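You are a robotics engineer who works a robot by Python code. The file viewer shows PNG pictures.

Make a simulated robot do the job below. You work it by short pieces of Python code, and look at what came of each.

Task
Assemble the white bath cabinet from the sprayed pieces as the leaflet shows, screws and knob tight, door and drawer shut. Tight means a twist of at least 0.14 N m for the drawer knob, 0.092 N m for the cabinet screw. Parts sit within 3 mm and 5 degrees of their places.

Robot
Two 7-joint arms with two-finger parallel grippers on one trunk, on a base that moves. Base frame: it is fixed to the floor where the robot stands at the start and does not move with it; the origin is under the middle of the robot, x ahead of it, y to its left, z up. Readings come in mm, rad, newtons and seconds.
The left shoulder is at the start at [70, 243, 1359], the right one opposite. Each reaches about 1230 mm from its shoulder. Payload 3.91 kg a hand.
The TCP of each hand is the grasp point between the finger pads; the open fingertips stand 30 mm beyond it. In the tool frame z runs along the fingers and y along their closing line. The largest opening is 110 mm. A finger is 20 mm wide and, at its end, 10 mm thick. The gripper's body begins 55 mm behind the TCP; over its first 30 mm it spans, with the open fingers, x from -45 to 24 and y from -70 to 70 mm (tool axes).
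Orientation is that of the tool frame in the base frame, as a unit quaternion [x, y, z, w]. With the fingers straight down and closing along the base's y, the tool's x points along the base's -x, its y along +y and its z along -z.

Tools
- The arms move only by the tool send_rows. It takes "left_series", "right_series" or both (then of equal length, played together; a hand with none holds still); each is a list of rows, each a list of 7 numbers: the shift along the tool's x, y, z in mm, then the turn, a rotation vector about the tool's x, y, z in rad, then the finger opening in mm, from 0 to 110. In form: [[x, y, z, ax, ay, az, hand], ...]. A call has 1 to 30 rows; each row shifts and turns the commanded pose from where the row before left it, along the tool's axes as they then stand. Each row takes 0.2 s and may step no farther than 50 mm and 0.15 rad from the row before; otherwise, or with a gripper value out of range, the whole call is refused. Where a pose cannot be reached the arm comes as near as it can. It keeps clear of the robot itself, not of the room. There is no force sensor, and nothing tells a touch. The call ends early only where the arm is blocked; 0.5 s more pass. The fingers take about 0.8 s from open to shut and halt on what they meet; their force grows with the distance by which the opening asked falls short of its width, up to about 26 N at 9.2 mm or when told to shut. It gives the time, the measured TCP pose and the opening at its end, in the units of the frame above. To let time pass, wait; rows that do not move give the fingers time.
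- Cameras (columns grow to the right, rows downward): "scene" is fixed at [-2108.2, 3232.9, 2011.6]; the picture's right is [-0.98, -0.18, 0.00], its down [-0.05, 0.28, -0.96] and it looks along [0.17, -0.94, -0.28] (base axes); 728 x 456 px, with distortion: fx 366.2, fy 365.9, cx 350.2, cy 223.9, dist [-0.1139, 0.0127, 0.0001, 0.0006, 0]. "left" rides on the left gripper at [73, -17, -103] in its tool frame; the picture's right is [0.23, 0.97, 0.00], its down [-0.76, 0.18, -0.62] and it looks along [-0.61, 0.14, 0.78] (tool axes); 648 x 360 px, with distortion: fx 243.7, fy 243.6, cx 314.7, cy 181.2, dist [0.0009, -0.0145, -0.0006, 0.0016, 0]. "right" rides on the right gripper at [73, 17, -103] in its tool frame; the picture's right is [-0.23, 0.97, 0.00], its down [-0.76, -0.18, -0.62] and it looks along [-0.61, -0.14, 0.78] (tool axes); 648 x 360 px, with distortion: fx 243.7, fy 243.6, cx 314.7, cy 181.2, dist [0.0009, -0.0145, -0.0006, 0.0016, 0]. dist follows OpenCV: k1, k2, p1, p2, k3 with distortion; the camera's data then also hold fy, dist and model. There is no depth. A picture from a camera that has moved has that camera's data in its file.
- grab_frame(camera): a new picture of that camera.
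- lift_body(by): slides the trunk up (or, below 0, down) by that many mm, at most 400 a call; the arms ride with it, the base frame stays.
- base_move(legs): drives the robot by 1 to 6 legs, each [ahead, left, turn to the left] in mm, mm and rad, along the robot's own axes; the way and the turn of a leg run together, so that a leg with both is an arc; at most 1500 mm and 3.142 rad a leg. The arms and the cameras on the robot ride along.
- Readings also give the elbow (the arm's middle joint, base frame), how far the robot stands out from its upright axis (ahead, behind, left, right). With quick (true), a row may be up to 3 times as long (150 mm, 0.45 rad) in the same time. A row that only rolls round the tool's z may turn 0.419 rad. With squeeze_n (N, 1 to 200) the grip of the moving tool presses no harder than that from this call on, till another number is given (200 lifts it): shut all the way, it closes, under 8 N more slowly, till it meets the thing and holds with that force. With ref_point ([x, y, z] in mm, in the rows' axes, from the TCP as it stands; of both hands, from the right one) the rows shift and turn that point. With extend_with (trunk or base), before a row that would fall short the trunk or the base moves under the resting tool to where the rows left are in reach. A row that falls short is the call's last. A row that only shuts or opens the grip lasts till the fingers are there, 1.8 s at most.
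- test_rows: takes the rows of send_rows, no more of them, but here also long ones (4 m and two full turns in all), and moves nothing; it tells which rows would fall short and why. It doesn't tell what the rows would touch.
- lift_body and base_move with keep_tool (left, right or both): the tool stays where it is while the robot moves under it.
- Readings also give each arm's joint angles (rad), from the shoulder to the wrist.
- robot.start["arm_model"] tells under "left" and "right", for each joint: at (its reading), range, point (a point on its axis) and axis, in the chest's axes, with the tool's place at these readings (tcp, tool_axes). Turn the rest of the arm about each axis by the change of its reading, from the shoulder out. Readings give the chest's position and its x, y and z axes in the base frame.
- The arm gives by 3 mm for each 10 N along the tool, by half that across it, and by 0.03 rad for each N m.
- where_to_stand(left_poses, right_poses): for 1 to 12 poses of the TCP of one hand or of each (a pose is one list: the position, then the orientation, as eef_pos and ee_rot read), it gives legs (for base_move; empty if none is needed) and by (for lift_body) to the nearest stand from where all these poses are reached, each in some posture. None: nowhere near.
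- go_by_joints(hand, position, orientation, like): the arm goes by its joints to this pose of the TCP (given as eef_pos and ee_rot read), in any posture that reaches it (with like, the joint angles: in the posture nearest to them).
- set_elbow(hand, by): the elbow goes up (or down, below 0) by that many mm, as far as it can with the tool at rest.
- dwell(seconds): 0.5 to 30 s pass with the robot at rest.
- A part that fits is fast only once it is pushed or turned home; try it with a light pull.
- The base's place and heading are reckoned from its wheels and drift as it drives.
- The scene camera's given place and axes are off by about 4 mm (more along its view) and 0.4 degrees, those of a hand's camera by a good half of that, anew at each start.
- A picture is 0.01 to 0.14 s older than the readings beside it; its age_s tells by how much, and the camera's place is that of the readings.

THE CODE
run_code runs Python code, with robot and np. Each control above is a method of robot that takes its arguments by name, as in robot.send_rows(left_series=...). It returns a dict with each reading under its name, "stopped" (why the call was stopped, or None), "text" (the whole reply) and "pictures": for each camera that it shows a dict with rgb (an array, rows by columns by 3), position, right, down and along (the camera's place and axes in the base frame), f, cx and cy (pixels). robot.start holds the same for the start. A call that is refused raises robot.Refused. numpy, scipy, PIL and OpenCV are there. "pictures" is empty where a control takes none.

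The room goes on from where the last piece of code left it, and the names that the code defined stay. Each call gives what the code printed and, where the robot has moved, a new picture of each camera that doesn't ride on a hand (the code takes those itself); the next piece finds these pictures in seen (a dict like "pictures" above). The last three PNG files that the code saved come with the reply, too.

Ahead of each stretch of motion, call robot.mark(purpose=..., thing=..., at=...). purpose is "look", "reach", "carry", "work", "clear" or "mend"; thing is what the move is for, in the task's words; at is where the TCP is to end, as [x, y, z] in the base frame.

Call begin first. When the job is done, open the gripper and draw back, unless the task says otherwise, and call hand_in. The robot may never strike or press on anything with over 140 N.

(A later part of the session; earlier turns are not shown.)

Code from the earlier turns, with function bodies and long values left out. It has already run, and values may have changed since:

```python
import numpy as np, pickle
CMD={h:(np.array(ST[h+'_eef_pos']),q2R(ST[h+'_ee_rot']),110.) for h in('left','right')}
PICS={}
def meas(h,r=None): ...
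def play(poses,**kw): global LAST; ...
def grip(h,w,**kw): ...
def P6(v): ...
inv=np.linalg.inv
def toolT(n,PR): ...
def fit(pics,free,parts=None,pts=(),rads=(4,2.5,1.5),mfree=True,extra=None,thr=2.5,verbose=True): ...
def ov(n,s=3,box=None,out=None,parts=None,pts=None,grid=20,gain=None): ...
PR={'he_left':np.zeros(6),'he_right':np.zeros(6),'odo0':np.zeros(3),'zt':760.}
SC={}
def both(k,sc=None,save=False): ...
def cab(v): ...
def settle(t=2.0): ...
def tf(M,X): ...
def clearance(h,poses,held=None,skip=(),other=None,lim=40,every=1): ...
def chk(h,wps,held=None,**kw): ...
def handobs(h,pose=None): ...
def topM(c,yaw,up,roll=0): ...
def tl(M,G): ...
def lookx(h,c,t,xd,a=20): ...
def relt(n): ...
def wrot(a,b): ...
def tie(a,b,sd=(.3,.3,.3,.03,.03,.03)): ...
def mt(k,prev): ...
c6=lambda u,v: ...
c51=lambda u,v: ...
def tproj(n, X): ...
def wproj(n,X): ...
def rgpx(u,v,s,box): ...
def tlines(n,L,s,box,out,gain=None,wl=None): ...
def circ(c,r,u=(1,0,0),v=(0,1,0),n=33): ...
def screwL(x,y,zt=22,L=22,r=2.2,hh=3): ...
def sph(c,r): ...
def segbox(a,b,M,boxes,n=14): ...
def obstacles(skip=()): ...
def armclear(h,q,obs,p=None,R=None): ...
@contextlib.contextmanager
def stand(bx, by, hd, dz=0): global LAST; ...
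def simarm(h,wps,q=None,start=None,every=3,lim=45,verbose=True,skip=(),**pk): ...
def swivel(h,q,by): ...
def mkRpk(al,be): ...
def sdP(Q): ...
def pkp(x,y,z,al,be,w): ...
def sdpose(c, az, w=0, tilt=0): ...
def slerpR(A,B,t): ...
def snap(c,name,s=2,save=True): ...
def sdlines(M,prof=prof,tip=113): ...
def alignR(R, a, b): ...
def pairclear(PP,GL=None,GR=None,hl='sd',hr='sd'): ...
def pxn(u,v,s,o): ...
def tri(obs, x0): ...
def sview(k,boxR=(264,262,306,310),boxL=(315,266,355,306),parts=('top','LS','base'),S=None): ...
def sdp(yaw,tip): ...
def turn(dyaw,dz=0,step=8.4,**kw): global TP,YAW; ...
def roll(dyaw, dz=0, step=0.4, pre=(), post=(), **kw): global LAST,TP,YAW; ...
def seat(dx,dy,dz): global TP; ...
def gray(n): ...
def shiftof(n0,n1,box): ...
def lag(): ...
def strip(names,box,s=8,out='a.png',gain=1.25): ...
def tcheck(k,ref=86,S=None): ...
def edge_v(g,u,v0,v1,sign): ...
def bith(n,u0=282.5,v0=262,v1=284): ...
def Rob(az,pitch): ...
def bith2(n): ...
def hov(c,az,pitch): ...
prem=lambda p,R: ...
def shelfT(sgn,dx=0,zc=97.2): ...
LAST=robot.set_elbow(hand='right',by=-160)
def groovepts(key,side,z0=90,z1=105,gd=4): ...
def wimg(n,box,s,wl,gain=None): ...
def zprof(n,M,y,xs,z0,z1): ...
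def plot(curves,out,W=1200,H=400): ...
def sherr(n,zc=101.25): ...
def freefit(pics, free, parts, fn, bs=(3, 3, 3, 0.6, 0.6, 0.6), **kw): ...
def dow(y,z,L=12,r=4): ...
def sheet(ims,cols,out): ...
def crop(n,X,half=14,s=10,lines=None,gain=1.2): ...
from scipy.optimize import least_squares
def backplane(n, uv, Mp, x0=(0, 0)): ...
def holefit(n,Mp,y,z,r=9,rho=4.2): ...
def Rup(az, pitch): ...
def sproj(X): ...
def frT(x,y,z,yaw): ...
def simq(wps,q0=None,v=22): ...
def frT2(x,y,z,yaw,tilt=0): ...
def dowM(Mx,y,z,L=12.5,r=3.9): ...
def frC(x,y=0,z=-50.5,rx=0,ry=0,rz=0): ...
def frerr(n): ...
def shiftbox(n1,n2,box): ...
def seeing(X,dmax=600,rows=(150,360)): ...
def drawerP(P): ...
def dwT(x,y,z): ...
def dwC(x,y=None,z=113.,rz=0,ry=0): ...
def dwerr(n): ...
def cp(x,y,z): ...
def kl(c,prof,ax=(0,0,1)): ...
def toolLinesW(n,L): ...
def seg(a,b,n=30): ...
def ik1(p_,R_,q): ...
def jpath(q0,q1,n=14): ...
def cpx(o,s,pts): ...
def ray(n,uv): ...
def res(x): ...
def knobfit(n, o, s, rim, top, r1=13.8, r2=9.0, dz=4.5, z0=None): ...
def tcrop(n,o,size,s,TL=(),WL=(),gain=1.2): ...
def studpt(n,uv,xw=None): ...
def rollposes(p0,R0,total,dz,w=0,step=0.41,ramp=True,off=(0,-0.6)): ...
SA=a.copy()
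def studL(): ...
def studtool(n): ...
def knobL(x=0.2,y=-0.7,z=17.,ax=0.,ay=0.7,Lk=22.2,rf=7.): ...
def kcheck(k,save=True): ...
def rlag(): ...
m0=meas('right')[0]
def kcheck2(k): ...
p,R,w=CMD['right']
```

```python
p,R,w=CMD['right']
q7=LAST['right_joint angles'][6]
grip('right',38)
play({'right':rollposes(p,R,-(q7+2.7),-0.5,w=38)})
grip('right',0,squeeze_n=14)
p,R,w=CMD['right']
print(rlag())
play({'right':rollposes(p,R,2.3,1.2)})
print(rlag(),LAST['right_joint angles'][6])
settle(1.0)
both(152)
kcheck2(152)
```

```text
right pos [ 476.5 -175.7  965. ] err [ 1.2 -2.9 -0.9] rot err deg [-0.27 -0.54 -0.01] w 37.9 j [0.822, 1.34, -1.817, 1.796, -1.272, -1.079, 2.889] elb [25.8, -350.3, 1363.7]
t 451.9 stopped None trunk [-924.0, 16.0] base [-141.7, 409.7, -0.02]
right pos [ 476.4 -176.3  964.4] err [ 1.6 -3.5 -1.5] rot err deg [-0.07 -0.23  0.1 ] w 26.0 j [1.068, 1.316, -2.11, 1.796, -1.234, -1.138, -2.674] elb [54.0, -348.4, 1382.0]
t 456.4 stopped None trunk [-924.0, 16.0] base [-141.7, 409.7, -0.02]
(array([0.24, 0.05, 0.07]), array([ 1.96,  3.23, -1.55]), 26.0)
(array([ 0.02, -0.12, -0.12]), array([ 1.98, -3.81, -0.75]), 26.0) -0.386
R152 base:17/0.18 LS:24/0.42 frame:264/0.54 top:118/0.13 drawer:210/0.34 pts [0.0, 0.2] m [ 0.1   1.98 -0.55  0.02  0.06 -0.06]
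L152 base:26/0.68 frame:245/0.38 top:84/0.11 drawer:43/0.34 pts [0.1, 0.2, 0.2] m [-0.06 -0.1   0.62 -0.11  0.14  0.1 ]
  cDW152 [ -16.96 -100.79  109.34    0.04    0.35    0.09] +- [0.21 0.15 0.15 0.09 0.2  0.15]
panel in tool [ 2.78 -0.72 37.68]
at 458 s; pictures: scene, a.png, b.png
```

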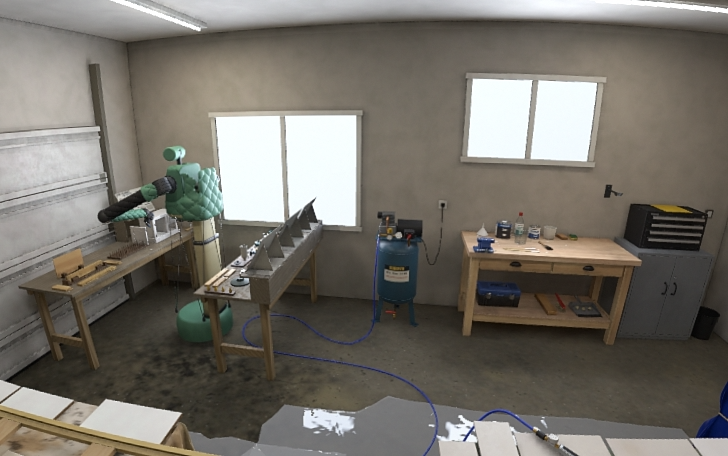

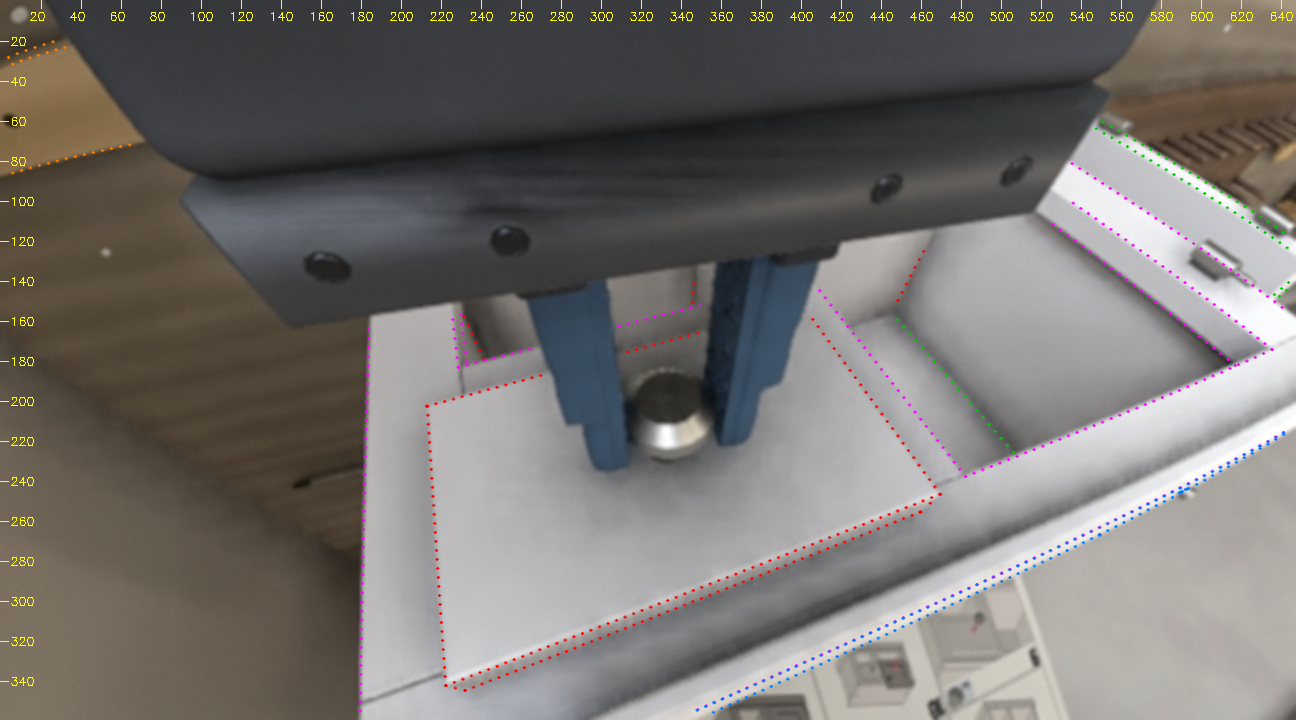

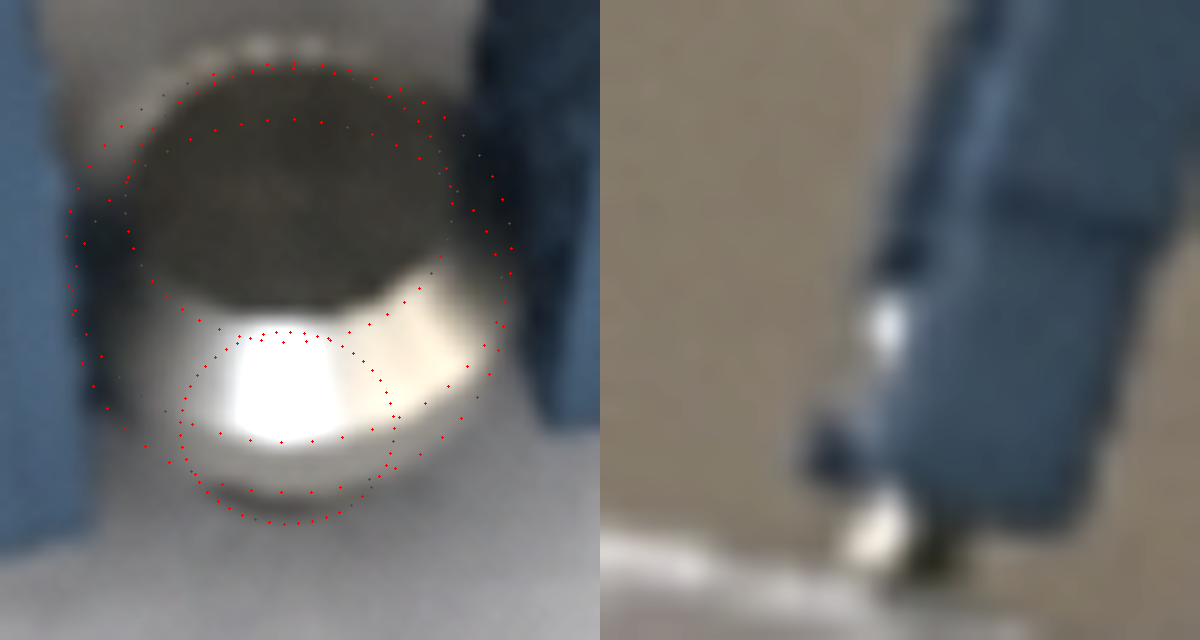

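```python
p,R,w=CMD['right']
play({'right':rollposes(p,R,1.6,0.8)})
print(rlag(),LAST['right_joint angles'][6])
settle(1.0)
both(153)
kcheck2(153)
```

```text
(array([-0.01,  0.01,  0.16]), array([-3.36, -1.13, -0.25]), 26.0) 1.203
R153 base:53/0.46 frame:230/0.34 drawer:114/0.17 pts [0.2] m [ 0.05  0.15  1.05  0.03  0.01 -0.09]
L153 base:27/0.74 frame:247/0.37 top:85/0.12 drawer:44/0.30 pts [0.1, 0.2, 0.2] m [-0.1  -0.03  0.75 -0.12  0.12  0.12]
  cDW153 [ -16.84 -100.11  108.37   -0.06   -0.54    0.41] +- [0.28 0.21 0.14 0.14 0.24 0.15]
panel in tool [ 1.17 -0.85 36.02]
at 460 s; pictures: scene, a.png, b.png
```

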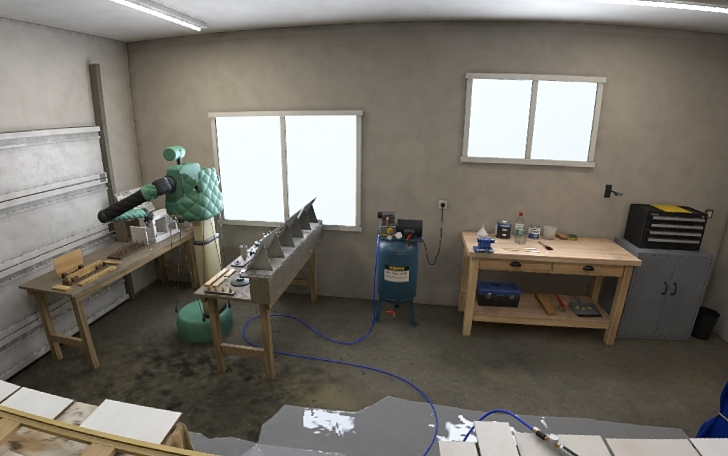

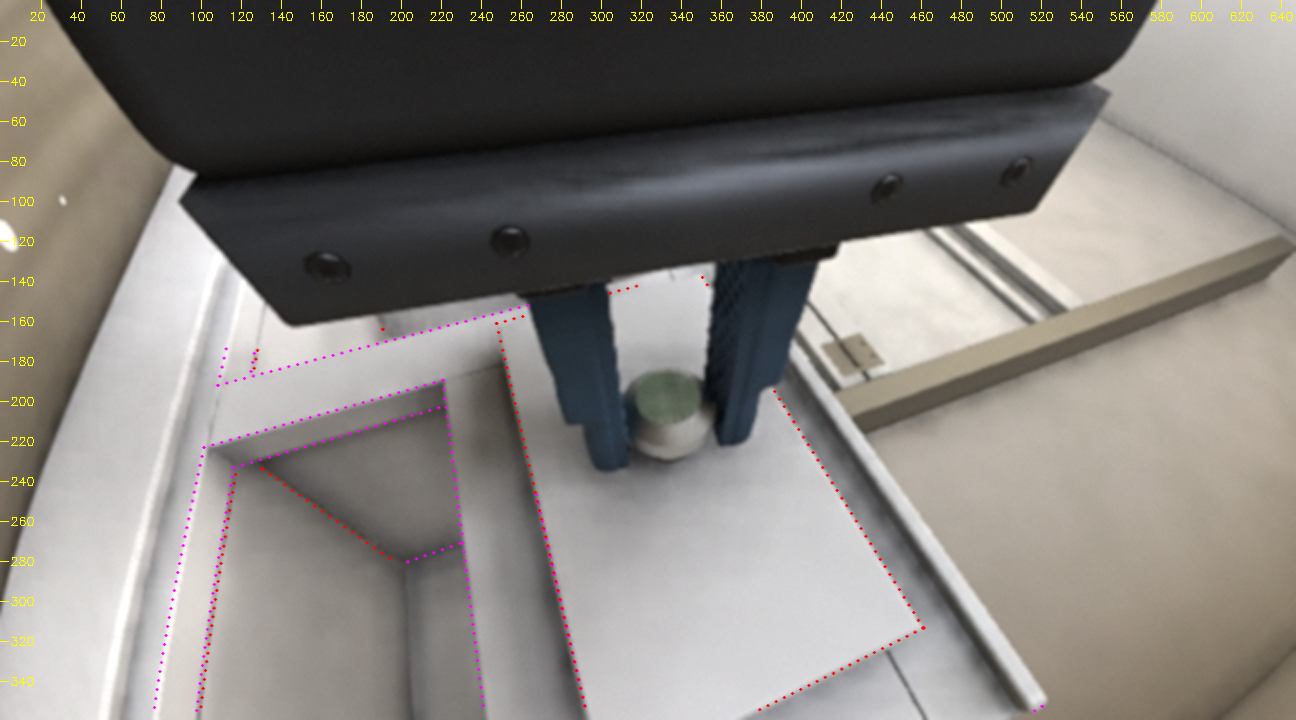

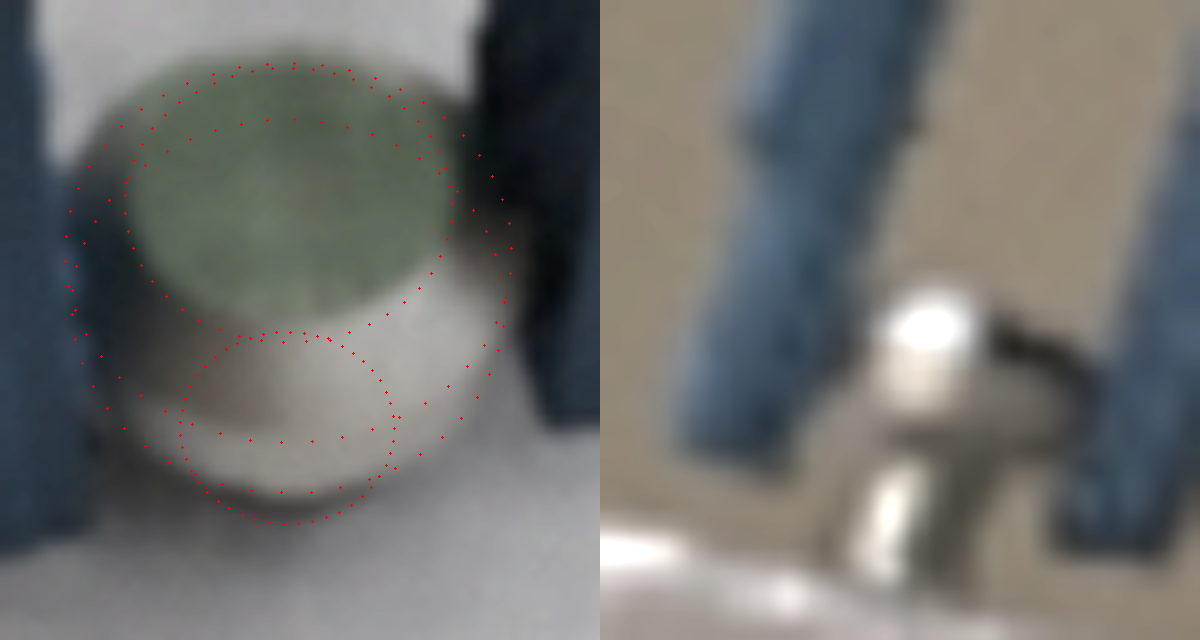

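```python
p,R,w=CMD['right']
play({'right':rollposes(p,R,0.8,0.3,step=0.3)})
print(rlag(),LAST['right_joint angles'][6])
settle(1.0)
both(154)
kcheck2(154)
```

```text
(array([-0.44,  0.1 , -0.03]), array([-1.78,  2.63, -0.65]), 26.0) 2.005
R154 base:15/0.07 LS:52/0.28 frame:329/0.36 top:7/0.79 drawer:254/0.25 pts [] m [ 0.47 -1.56 -0.43  0.12  0.29 -0.23]
L154 base:26/0.69 frame:248/0.38 top:85/0.09 drawer:44/0.37 pts [0.2, 0.2, 0.2] m [-0.05 -0.05  0.89 -0.13  0.09  0.17]
  cDW154 [ -17.19 -100.22  108.25    0.04   -0.48    0.16] +- [0.27 0.16 0.1  0.09 0.2  0.15]
panel in tool [ 0.75  0.21 36.56]
at 461 s; pictures: scene, a.png, b.png
```

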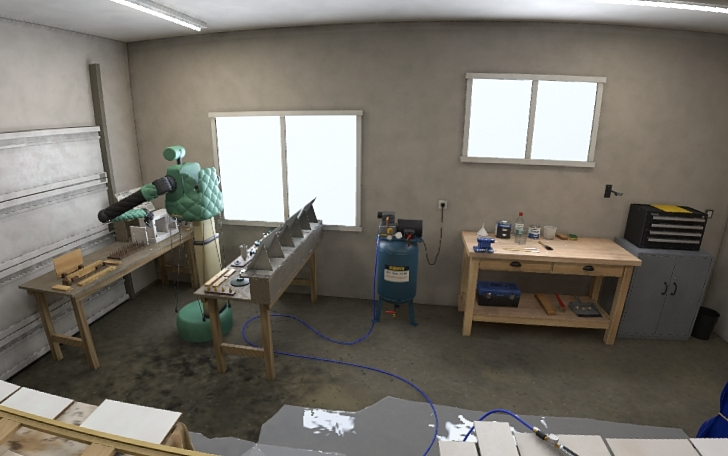

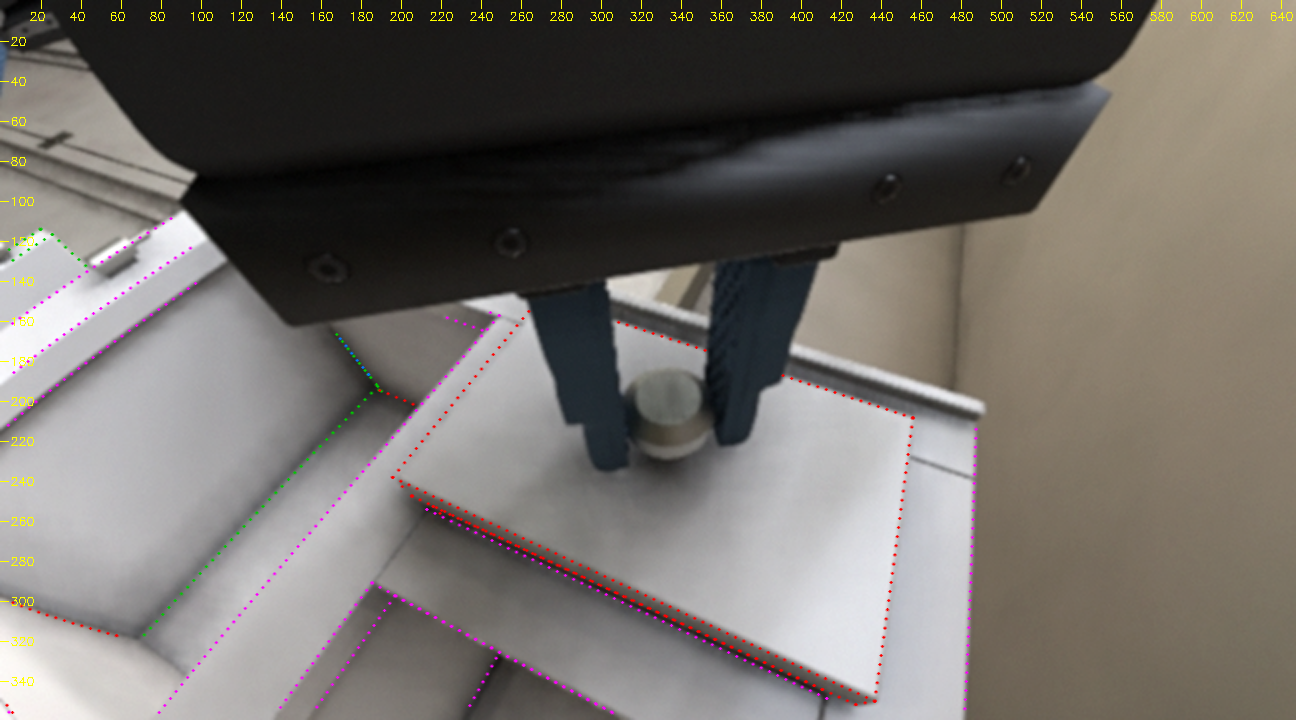

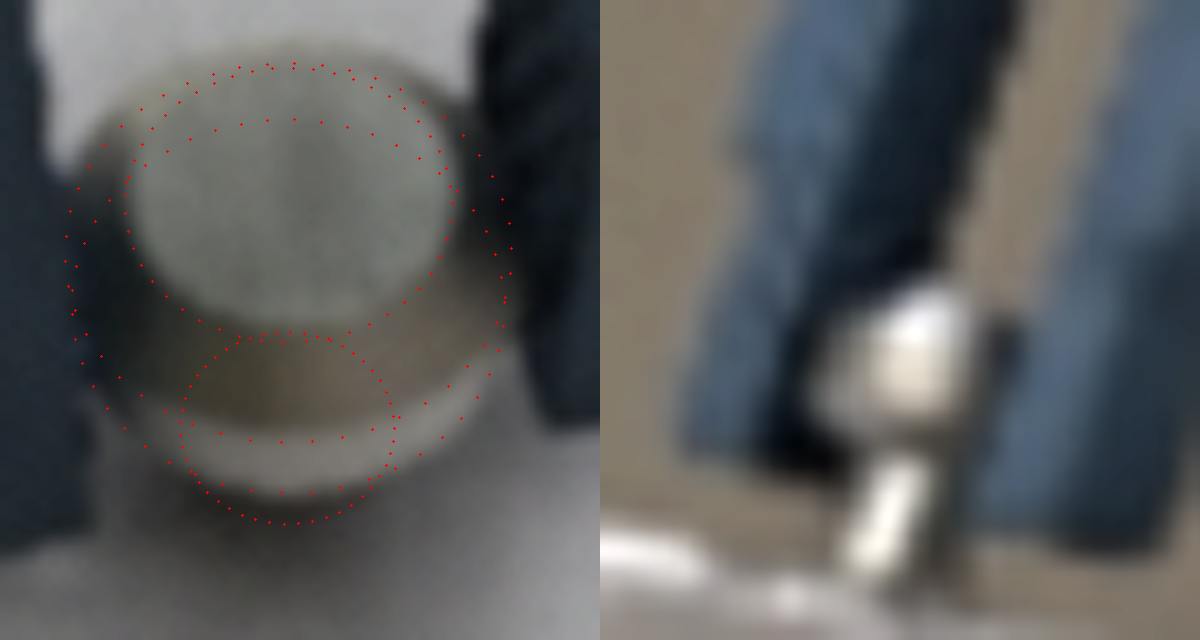

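```python
p,R,w=CMD['right']
play({'right':[(p,R,0),(p,R,0)]+rollposes(p,R,0.42,0.2,step=0.3)},squeeze_n=200)
print(rlag(),LAST['right_joint angles'][6])
settle(1.0)
both(155)
kcheck2(155)
```

```text
(array([-0.33,  0.39,  0.2 ]), array([-0.52,  3.44, -0.45]), 25.5) 2.423
R155 LS:44/0.38 frame:260/0.35 top:23/0.53 drawer:254/0.26 pts [] m [-0.97 -0.8   0.38  0.07  0.23 -0.21]
L155 base:26/0.70 frame:247/0.39 top:85/0.12 drawer:44/0.32 pts [0.2, 0.2, 0.2] m [-0.14  0.06  0.67 -0.1   0.12  0.12]
  cDW155 [ -16.88 -100.72  108.41   -0.06   -0.53    0.35] +- [0.25 0.22 0.11 0.09 0.19 0.14]
panel in tool [ 1.2   0.04 36.55]
at 462 s; pictures: scene, a.png, b.png
```

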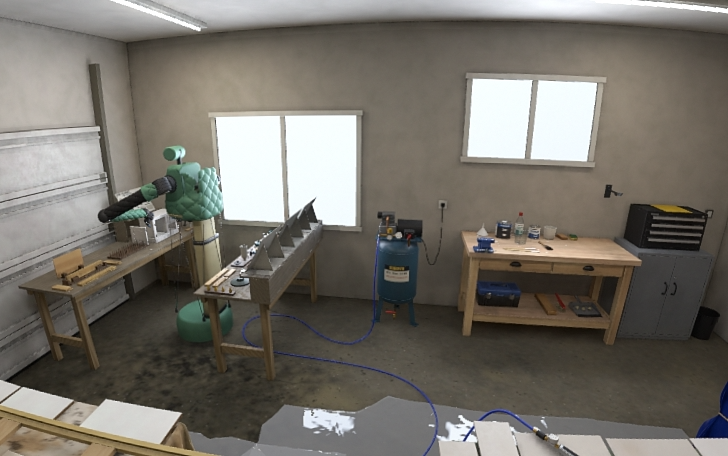

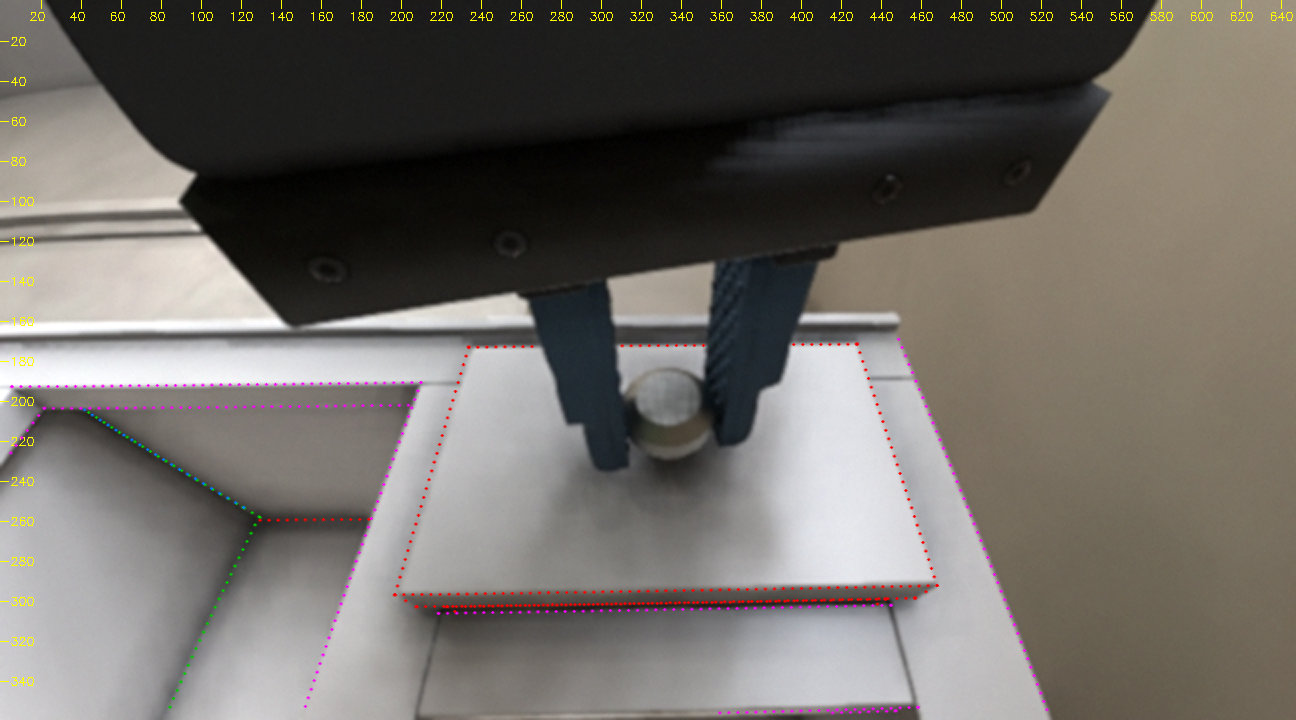

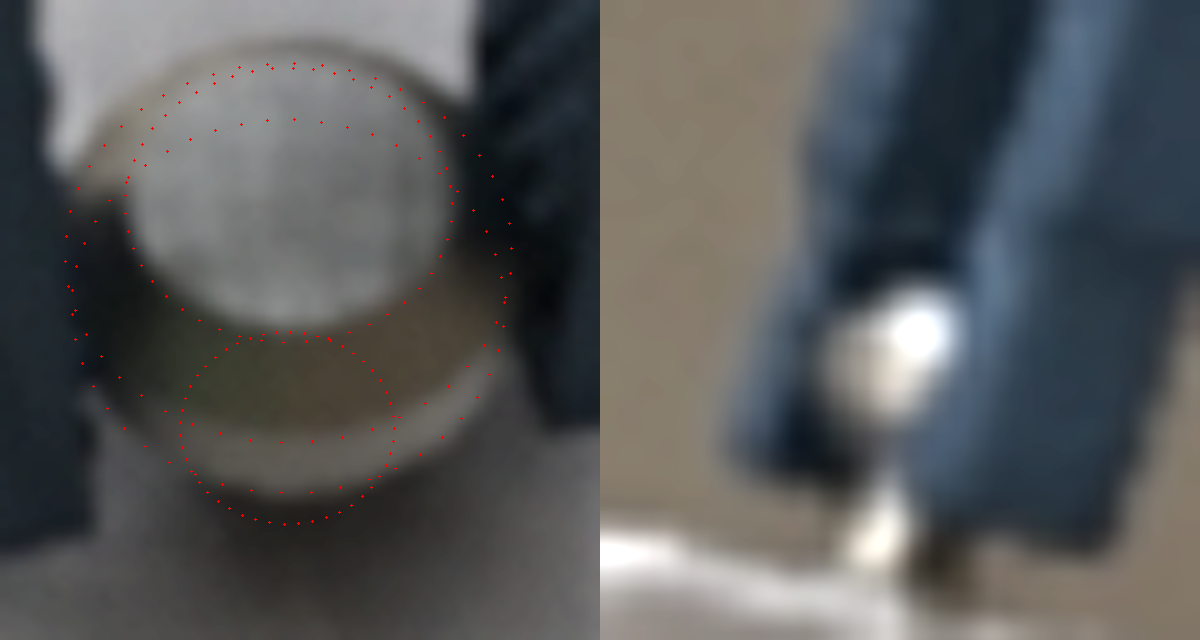

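```python
p,R,w=CMD['right']
play({'right':rollposes(p,R,0.5,0.2,step=0.3)})
print(rlag(),LAST['right_joint angles'][6])
settle(1.0)
both(156)
kcheck2(156)
```

```text
(array([-0.01,  0.62,  0.09]), array([-0.25,  3.69, -0.95]), 25.5) 2.923
R156 frame:330/0.21 drawer:261/0.33 pts [] m [-0.19 -0.88 -0.18  0.05  0.12 -0.21]
L156 base:25/0.78 frame:244/0.36 top:85/0.10 drawer:44/0.35 pts [0.2, 0.1, 0.2] m [-0.07  0.03  0.96 -0.14  0.09  0.16]
  cDW156 [ -16.78 -101.34  108.1     0.15   -0.65    0.39] +- [0.23 0.15 0.1  0.09 0.2  0.14]
panel in tool [ 1.21 -0.49 36.8 ]
at 463 s; pictures: scene, a.png, b.png
```

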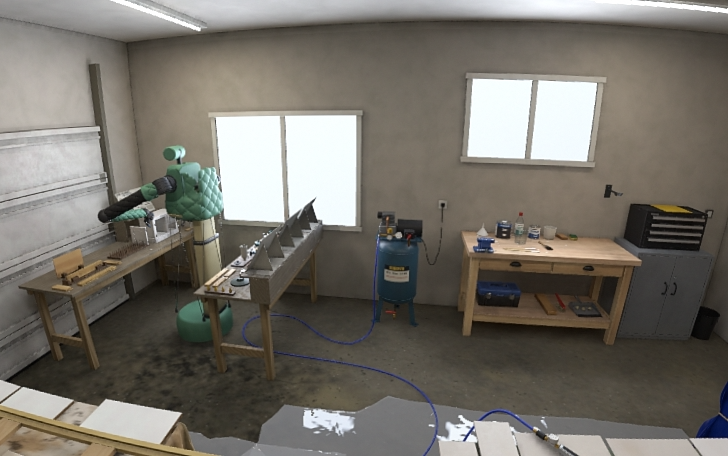

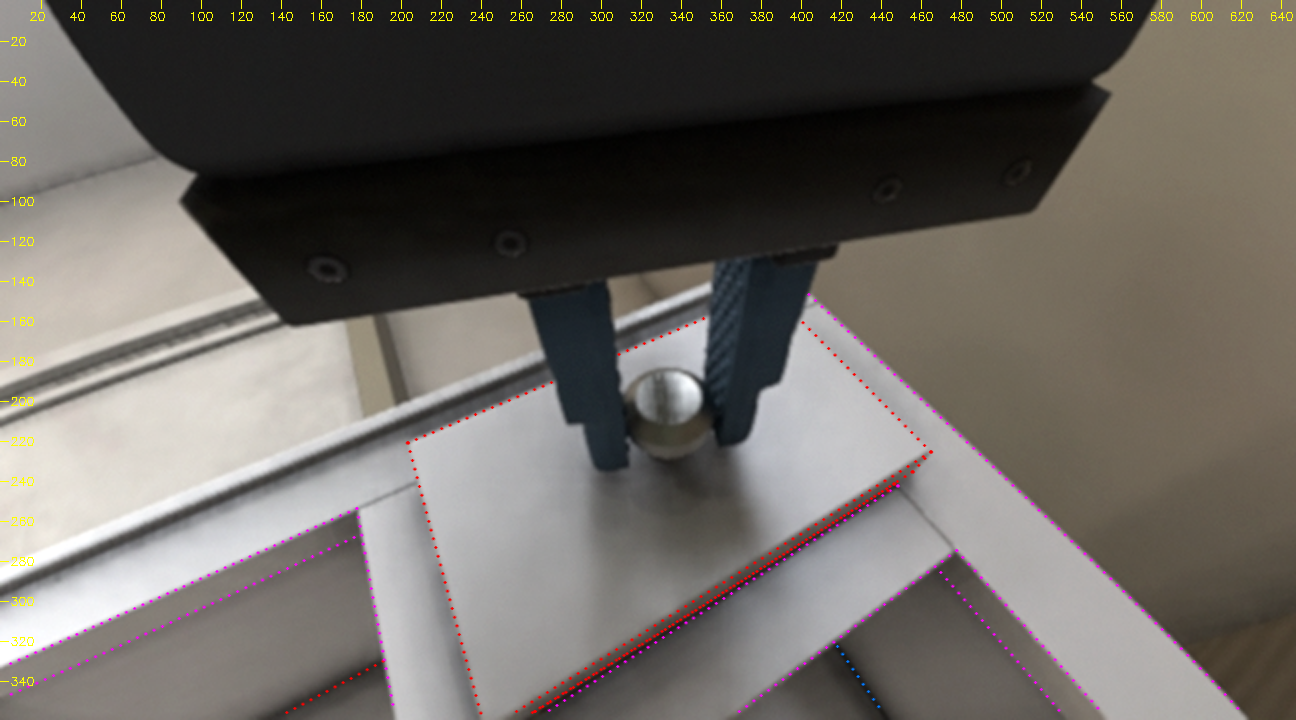

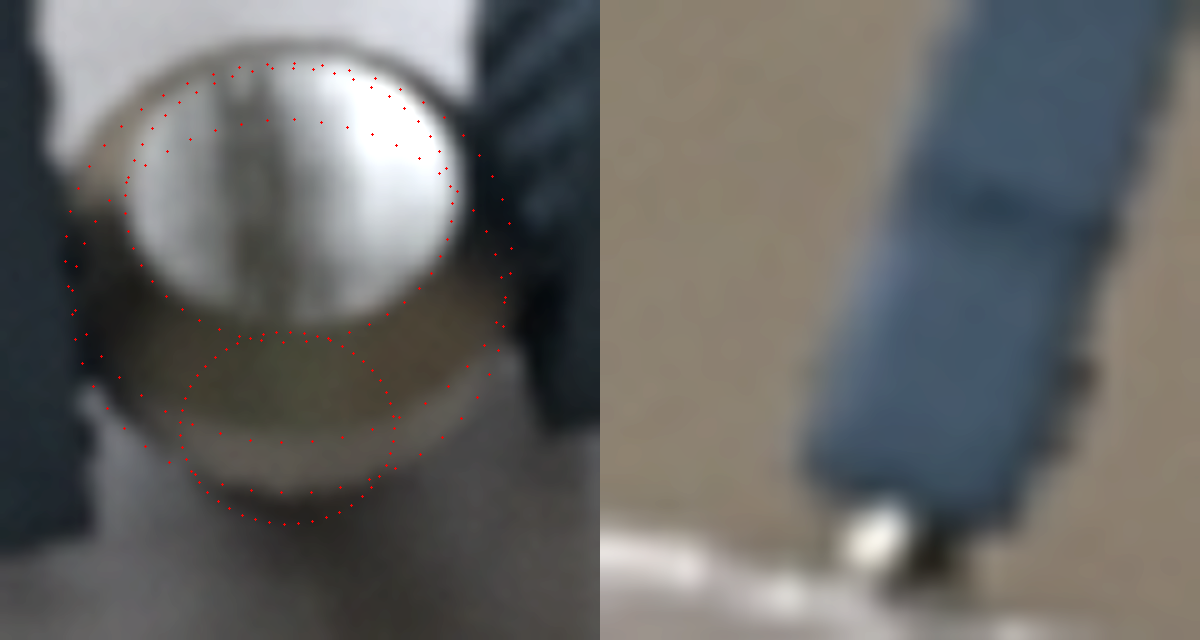

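```python
kcheck2(146)
from scipy import ndimage as ndi
def headfit(n,x0=(0.3,-0.6,16.)):
    g=np.ascontiguousarray(PICS[n]['rgb'][::-1,::-1]).astype(np.float32).mean(2)
    x=np.array(x0,float)
    segs=[(0,13.4,np.arange(135,226,5),+1),(-4.5,9.3,np.arange(-75,76,6),-1),(0,13.2,np.arange(-35,36,5),+1)]
    for it in range(4):
        obs=[]
        for si,(dz,r,angs,sg) in enumerate(segs):
            for a in np.radians(angs):
                d=np.array([np.cos(a),np.sin(a),0]); ts=np.arange(-1.3,1.31,0.05)
                X=x+[0,0,dz]+np.outer(r+ts,d)
                uv=np.array(tproj(n,X)); v=ndi.map_coordinates(g,[uv[:,1],uv[:,0]],order=3)
                gr=np.gradient(v)*sg; i=gr.argmax()
                if 0<i<len(ts)-1 and gr[i]>0.3: obs.append((si,uv[i],d))
        def f(y):
            out=[]
            for si,uv,d in obs:
                dz,r,_,_=segs[si]
                P=np.array(tproj(n,y+[0,0,dz]+np.outer([r,r+1],d))); t=np.array(tproj(n,np.array([y+[0,0,dz]+r*d+np.cross([0,0,1],d)*0.1])))[0]-P[0]
                nn=np.array([t[1],-t[0]]); nn/=np.linalg.norm(nn); out.append((uv-P[0])@nn)
            return out
        r_=least_squares(f,x,loss='soft_l1',f_scale=0.3); x=r_.x
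    cen=np.array(tproj(n,x[None]))[0]
    return x,cen,len(obs),np.std(r_.fun)
for k in (146,151,156):
    n='R%d'%k
    x,cen,m_,sd=headfit(n)
    Md=cab([0,0,0,0,0,0])@P6(PR['cDW%d'%k]); Md=Md.copy()
    Tm=inv(toolT(n,PR))@Md
    f=lambda a: np.array(tproj(n,tf(Tm,np.array([[-14.6-a[0],SA[0]+a[1],SA[1]]]))))[0]-cen
    a=least_squares(f,[23,0]).x
    print(k,x.round(2),m_,round(sd,2),'head band top above panel (parallax)',a.round(2),'by size',(-tf(inv(Tm),x[None])[0][0]-14.6).round(2))
```

```text
R146 frame:353/0.21 drawer:260/0.30 pts [] m [-2.29 -1.59 -1.2  -0.08  0.03 -0.06]
L146 base:27/0.66 frame:247/0.40 top:85/0.13 drawer:45/0.19 pts [0.1, 0.1, 0.2] m [ 0.11 -0.06  0.74 -0.15  0.08  0.13]
  cDW146 [ -17.35 -101.32  108.48    0.12   -0.5     0.49] +- [0.25 0.16 0.1  0.09 0.2  0.15]
panel in tool [ 0.23 -0.69 40.92]
146 [ 0.08 -0.46 16.77] 56 0.32 head band top above panel (parallax) [24.67  0.46] by size 24.15
151 [ 0.01 -0.37 16.01] 57 0.27 head band top above panel (parallax) [23.84  0.34] by size 23.77
156 [ 1.07 -0.54 13.5 ] 60 0.19 head band top above panel (parallax) [23.71  0.21] by size 23.3
at 463 s; pictures: a.png, b.png
```

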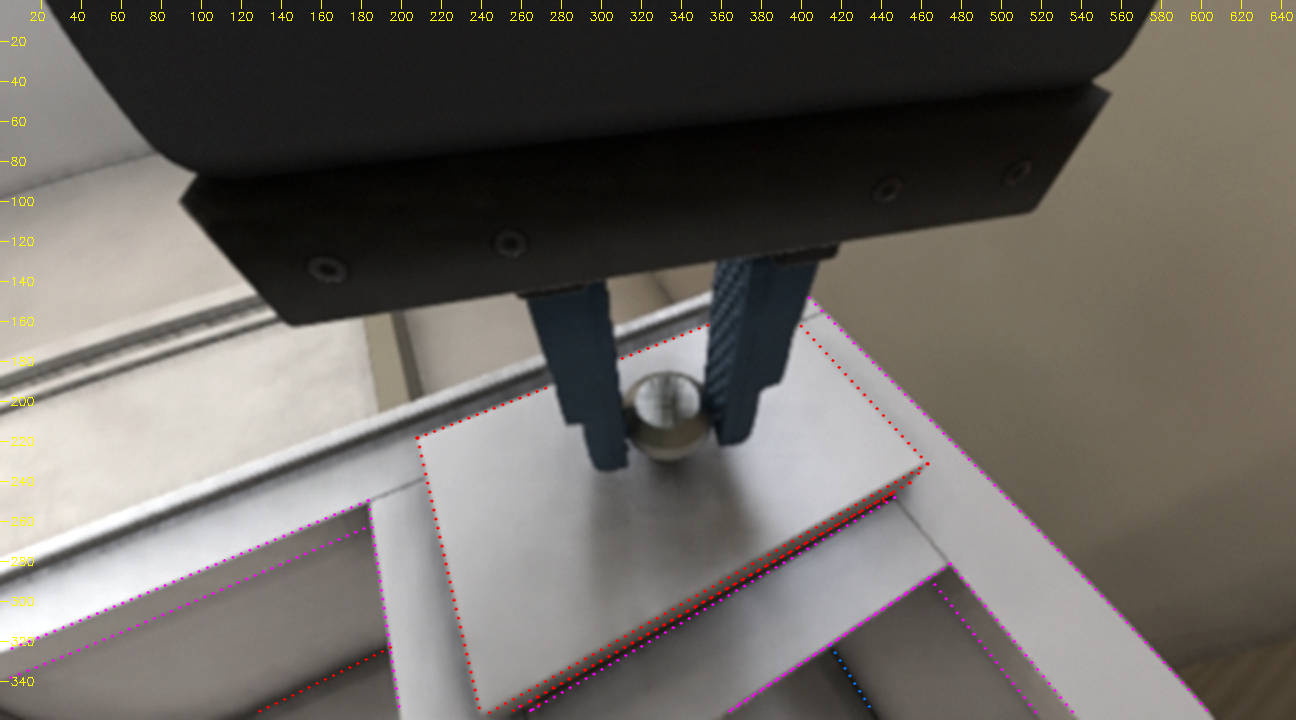

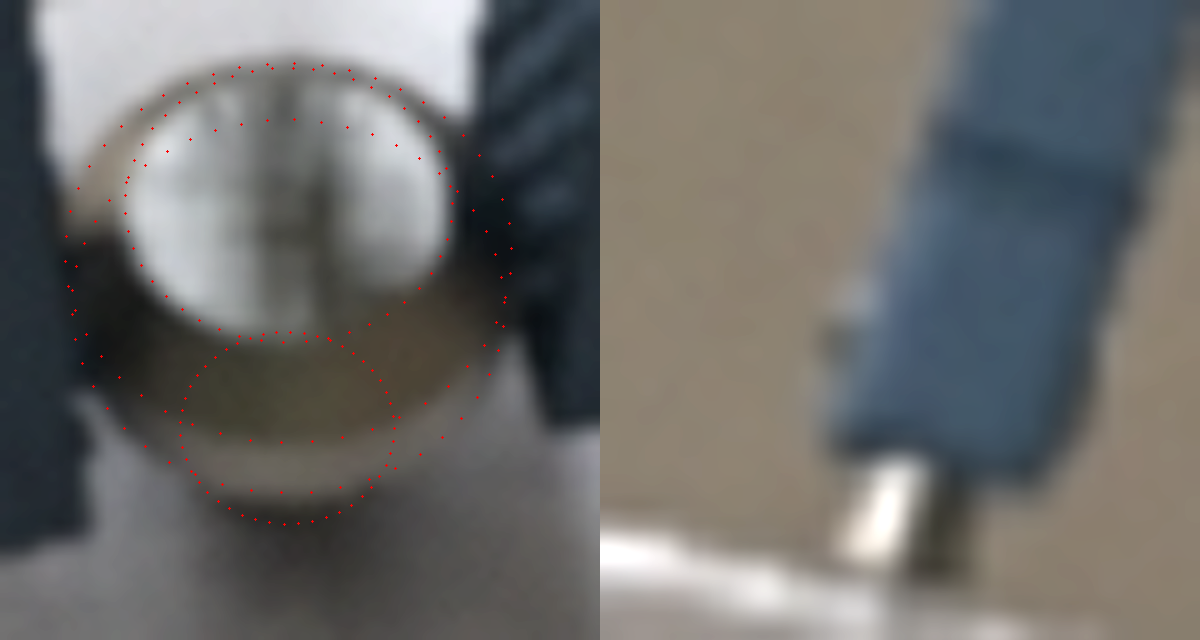

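```python
def regrip(back_to=-2.85,dz=0.):
    p,R,w=CMD['right']; q7=LAST['right_joint angles'][6]
    play({'right':[(p,R,36)]})
    play({'right':rollposes(p,R,back_to-q7,dz,w=36)})
    play({'right':[(CMD['right'][0],CMD['right'][1],0)]},squeeze_n=14)
def quickroll(k):
    both(k); n='R%d'%k
    PR['cDW%d'%k]=PR['cDW'].copy()
    for nn in (n,'L%d'%k): SC[nn]['drawer']=('on','base0','cDW%d'%k)
    fit([n],{},parts=['frame','top','LS'],rads=(5,3,2),verbose=False)
    fit([n,'L%d'%k],{'cDW%d'%k:(1.5,1.5,1.5,2.,.4,.6)},parts=['drawer','frame','top','LS','base'],rads=(7,5,3,2,1.5),verbose=False)
    return PR['cDW%d'%k].round(2)
regrip(dz=-1.0)
print(rlag())
for k,(a,dz) in zip((157,158),((2.9,0.8),(2.85,0.5))):
    p,R,w=CMD['right']
    play({'right':rollposes(p,R,a,dz)})
    l=rlag(); settle(0.5); d=quickroll(k)
    print(l,LAST['right_joint angles'][6],d)
    if l[0][2]>0.5 or abs(d[3])>0.8: break
ov('R%d'%k,2,out='a.png')
def headh(k):
    n='R%d'%k; x,cen,m_,sd=headfit(n,(0.5,-0.5,14.5))
    Tm=inv(toolT(n,PR))@cab([0,0,0,0,0,0])@P6(PR['cDW%d'%k])
    f=lambda a: np.array(tproj(n,tf(Tm,np.array([[-14.6-a[0],SA[0]+a[1],SA[1]]]))))[0]-cen
    a=least_squares(f,[23,0]).x
    print(k,x.round(2),m_,round(sd,2),'parallax',a.round(2),'size',(-tf(inv(Tm),x[None])[0][0]-14.6).round(2))
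headh(k)
```

```text
(array([0.23, 0.07, 0.23]), array([-0.11,  3.08, -0.85]), 25.9)
(array([-0.16, -0.27,  0.05]), array([ 1.02, -3.07, -0.15]), 25.9) 0.059 [ -17.4  -100.62  109.88   -0.17    0.08    0.36]
(array([-0.06,  0.3 , -0.08]), array([-1.96,  2.26, -0.15]), 25.9) 2.894 [ -17.56 -100.23  108.04    0.09   -0.62    0.4 ]
158 [ 0.21 -0.54 12.87] 56 0.26 parallax [22.93  0.27] size 22.27
at 474 s; pictures: scene, a.png
```

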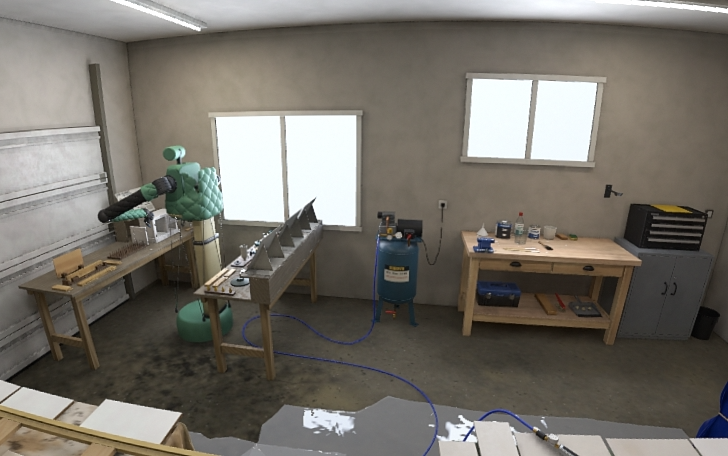

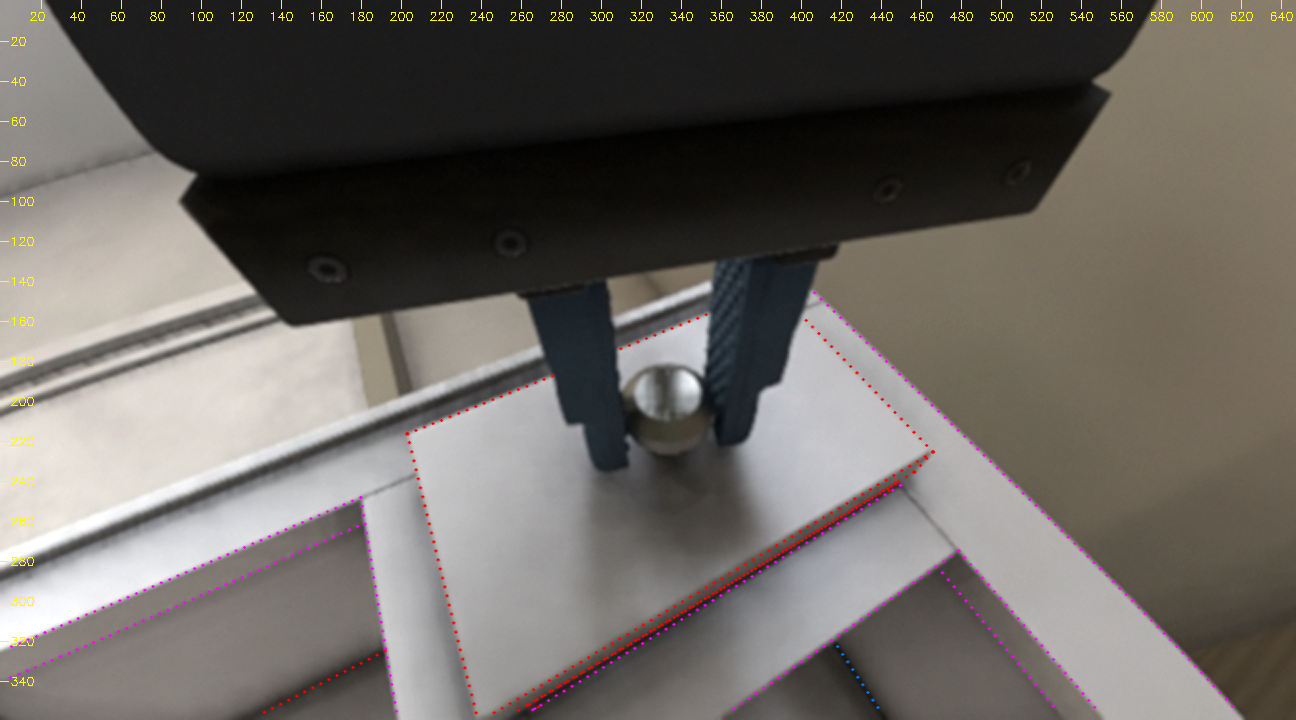

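```python
regrip(dz=-2.5)
print(rlag())
for k,(a,dz) in zip((159,160,161,162),((1.44,1.0),(1.44,0.3),(1.44,0.2),(1.43,0.2))):
    p,R,w=CMD['right']
    play({'right':rollposes(p,R,a,dz)})
    l=rlag(); settle(0.5); d=quickroll(k)
    print(k,l,LAST['right_joint angles'][6],d)
    if l[0][2]>0.45 or abs(d[3])>0.7: break
ov('R%d'%k,2,out='a.png')
headh(k)
```

```text
(array([0.3 , 0.04, 0.13]), array([ 1.15,  1.93, -0.35]), 25.7)
159 (array([0.2 , 0.13, 0.16]), array([ 3.69, -0.14,  0.85]), 25.7) -1.395 [-17.31 -99.46 109.43   0.19   0.2    0.44]
160 (array([ 0.15, -0.36, -0.08]), array([ 0.38, -3.23,  0.95]), 25.7) 0.044 [ -17.6  -100.36  110.25    0.02    0.34    0.3 ]
161 (array([-0.35,  0.1 ,  0.28]), array([-3.37, -0.81,  0.95]), 25.7) 1.471 [ -16.91 -100.12  108.26    0.17   -0.89    0.27]
162 (array([0.01, 0.21, 0.01]), array([-0.82,  3.72,  1.05]), 25.7) 2.906 [ -17.34 -100.62  108.01    0.15   -0.49    0.52]
162 [ 0.97 -0.42 14.41] 60 0.28 parallax [22.27  0.2 ] size 22.06
at 485 s; pictures: scene, a.png
```

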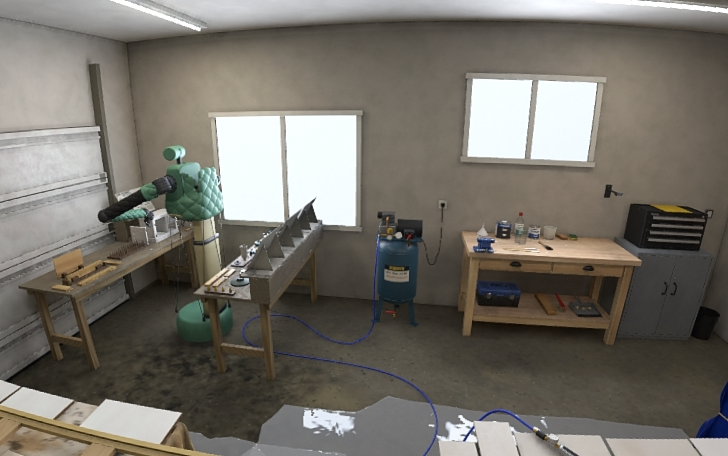

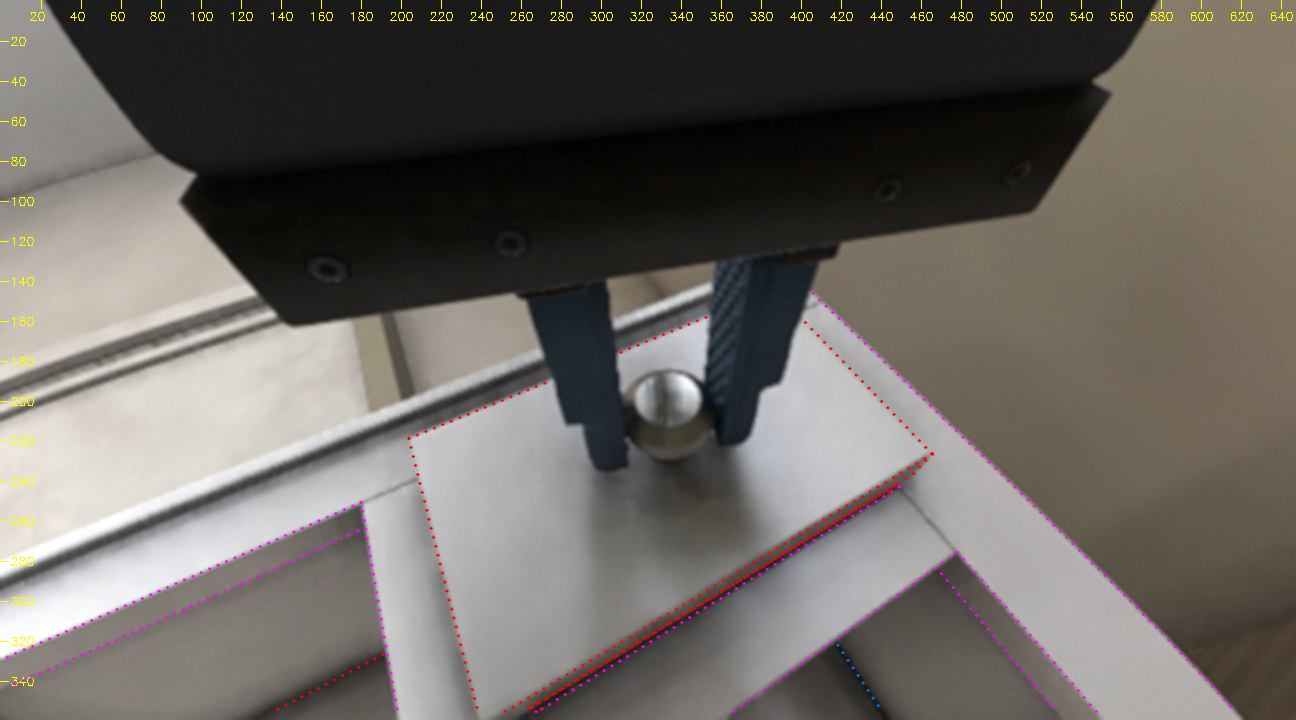

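```python
def stroke(k0,dzb=-1.5):
    regrip(dz=dzb)
    print(rlag())
    for k,(a,dz) in zip(range(k0,k0+4),((1.44,1.0),(1.44,0.3),(1.44,0.2),(1.43,0.2))):
        p,R,w=CMD['right']
        play({'right':rollposes(p,R,a,dz)})
        l=rlag(); settle(0.5); d=quickroll(k)
        print(k,l,LAST['right_joint angles'][6],d)
        if l[0][2]>0.45 or abs(d[3])>0.7: break
    ov('R%d'%k,2,out='a.png')
    headh(k); return k
k=stroke(163)
```

```text
(array([0.03, 0.24, 0.33]), array([0.8 , 2.86, 0.05]), 25.9)
163 (array([ 0.02, -0.05,  0.07]), array([3.52, 1.29, 0.84]), 25.9) -1.398 [-17.34 -98.93 109.48   0.22   0.03   0.53]
164 (array([ 0.06, -0.08, -0.09]), array([ 0.36, -1.34,  0.65]), 25.8) 0.037 [ -17.79 -100.82  110.61    0.1     0.23    0.29]
165 (array([-0.17,  0.12,  0.12]), array([-2.14, -1.25, -0.05]), 25.8) 1.471 [ -17.01 -100.7   108.17    0.14   -0.82    0.28]
166 (array([0.04, 0.45, 0.16]), array([-0.75,  3.29, -1.75]), 25.8) 2.894 [ -16.81 -100.84  108.09    0.2    -0.77    0.17]
166 [ 0.94 -0.4  14.41] 56 0.31 parallax [22.15  0.31] size 21.64
at 496 s; pictures: scene, a.png
```

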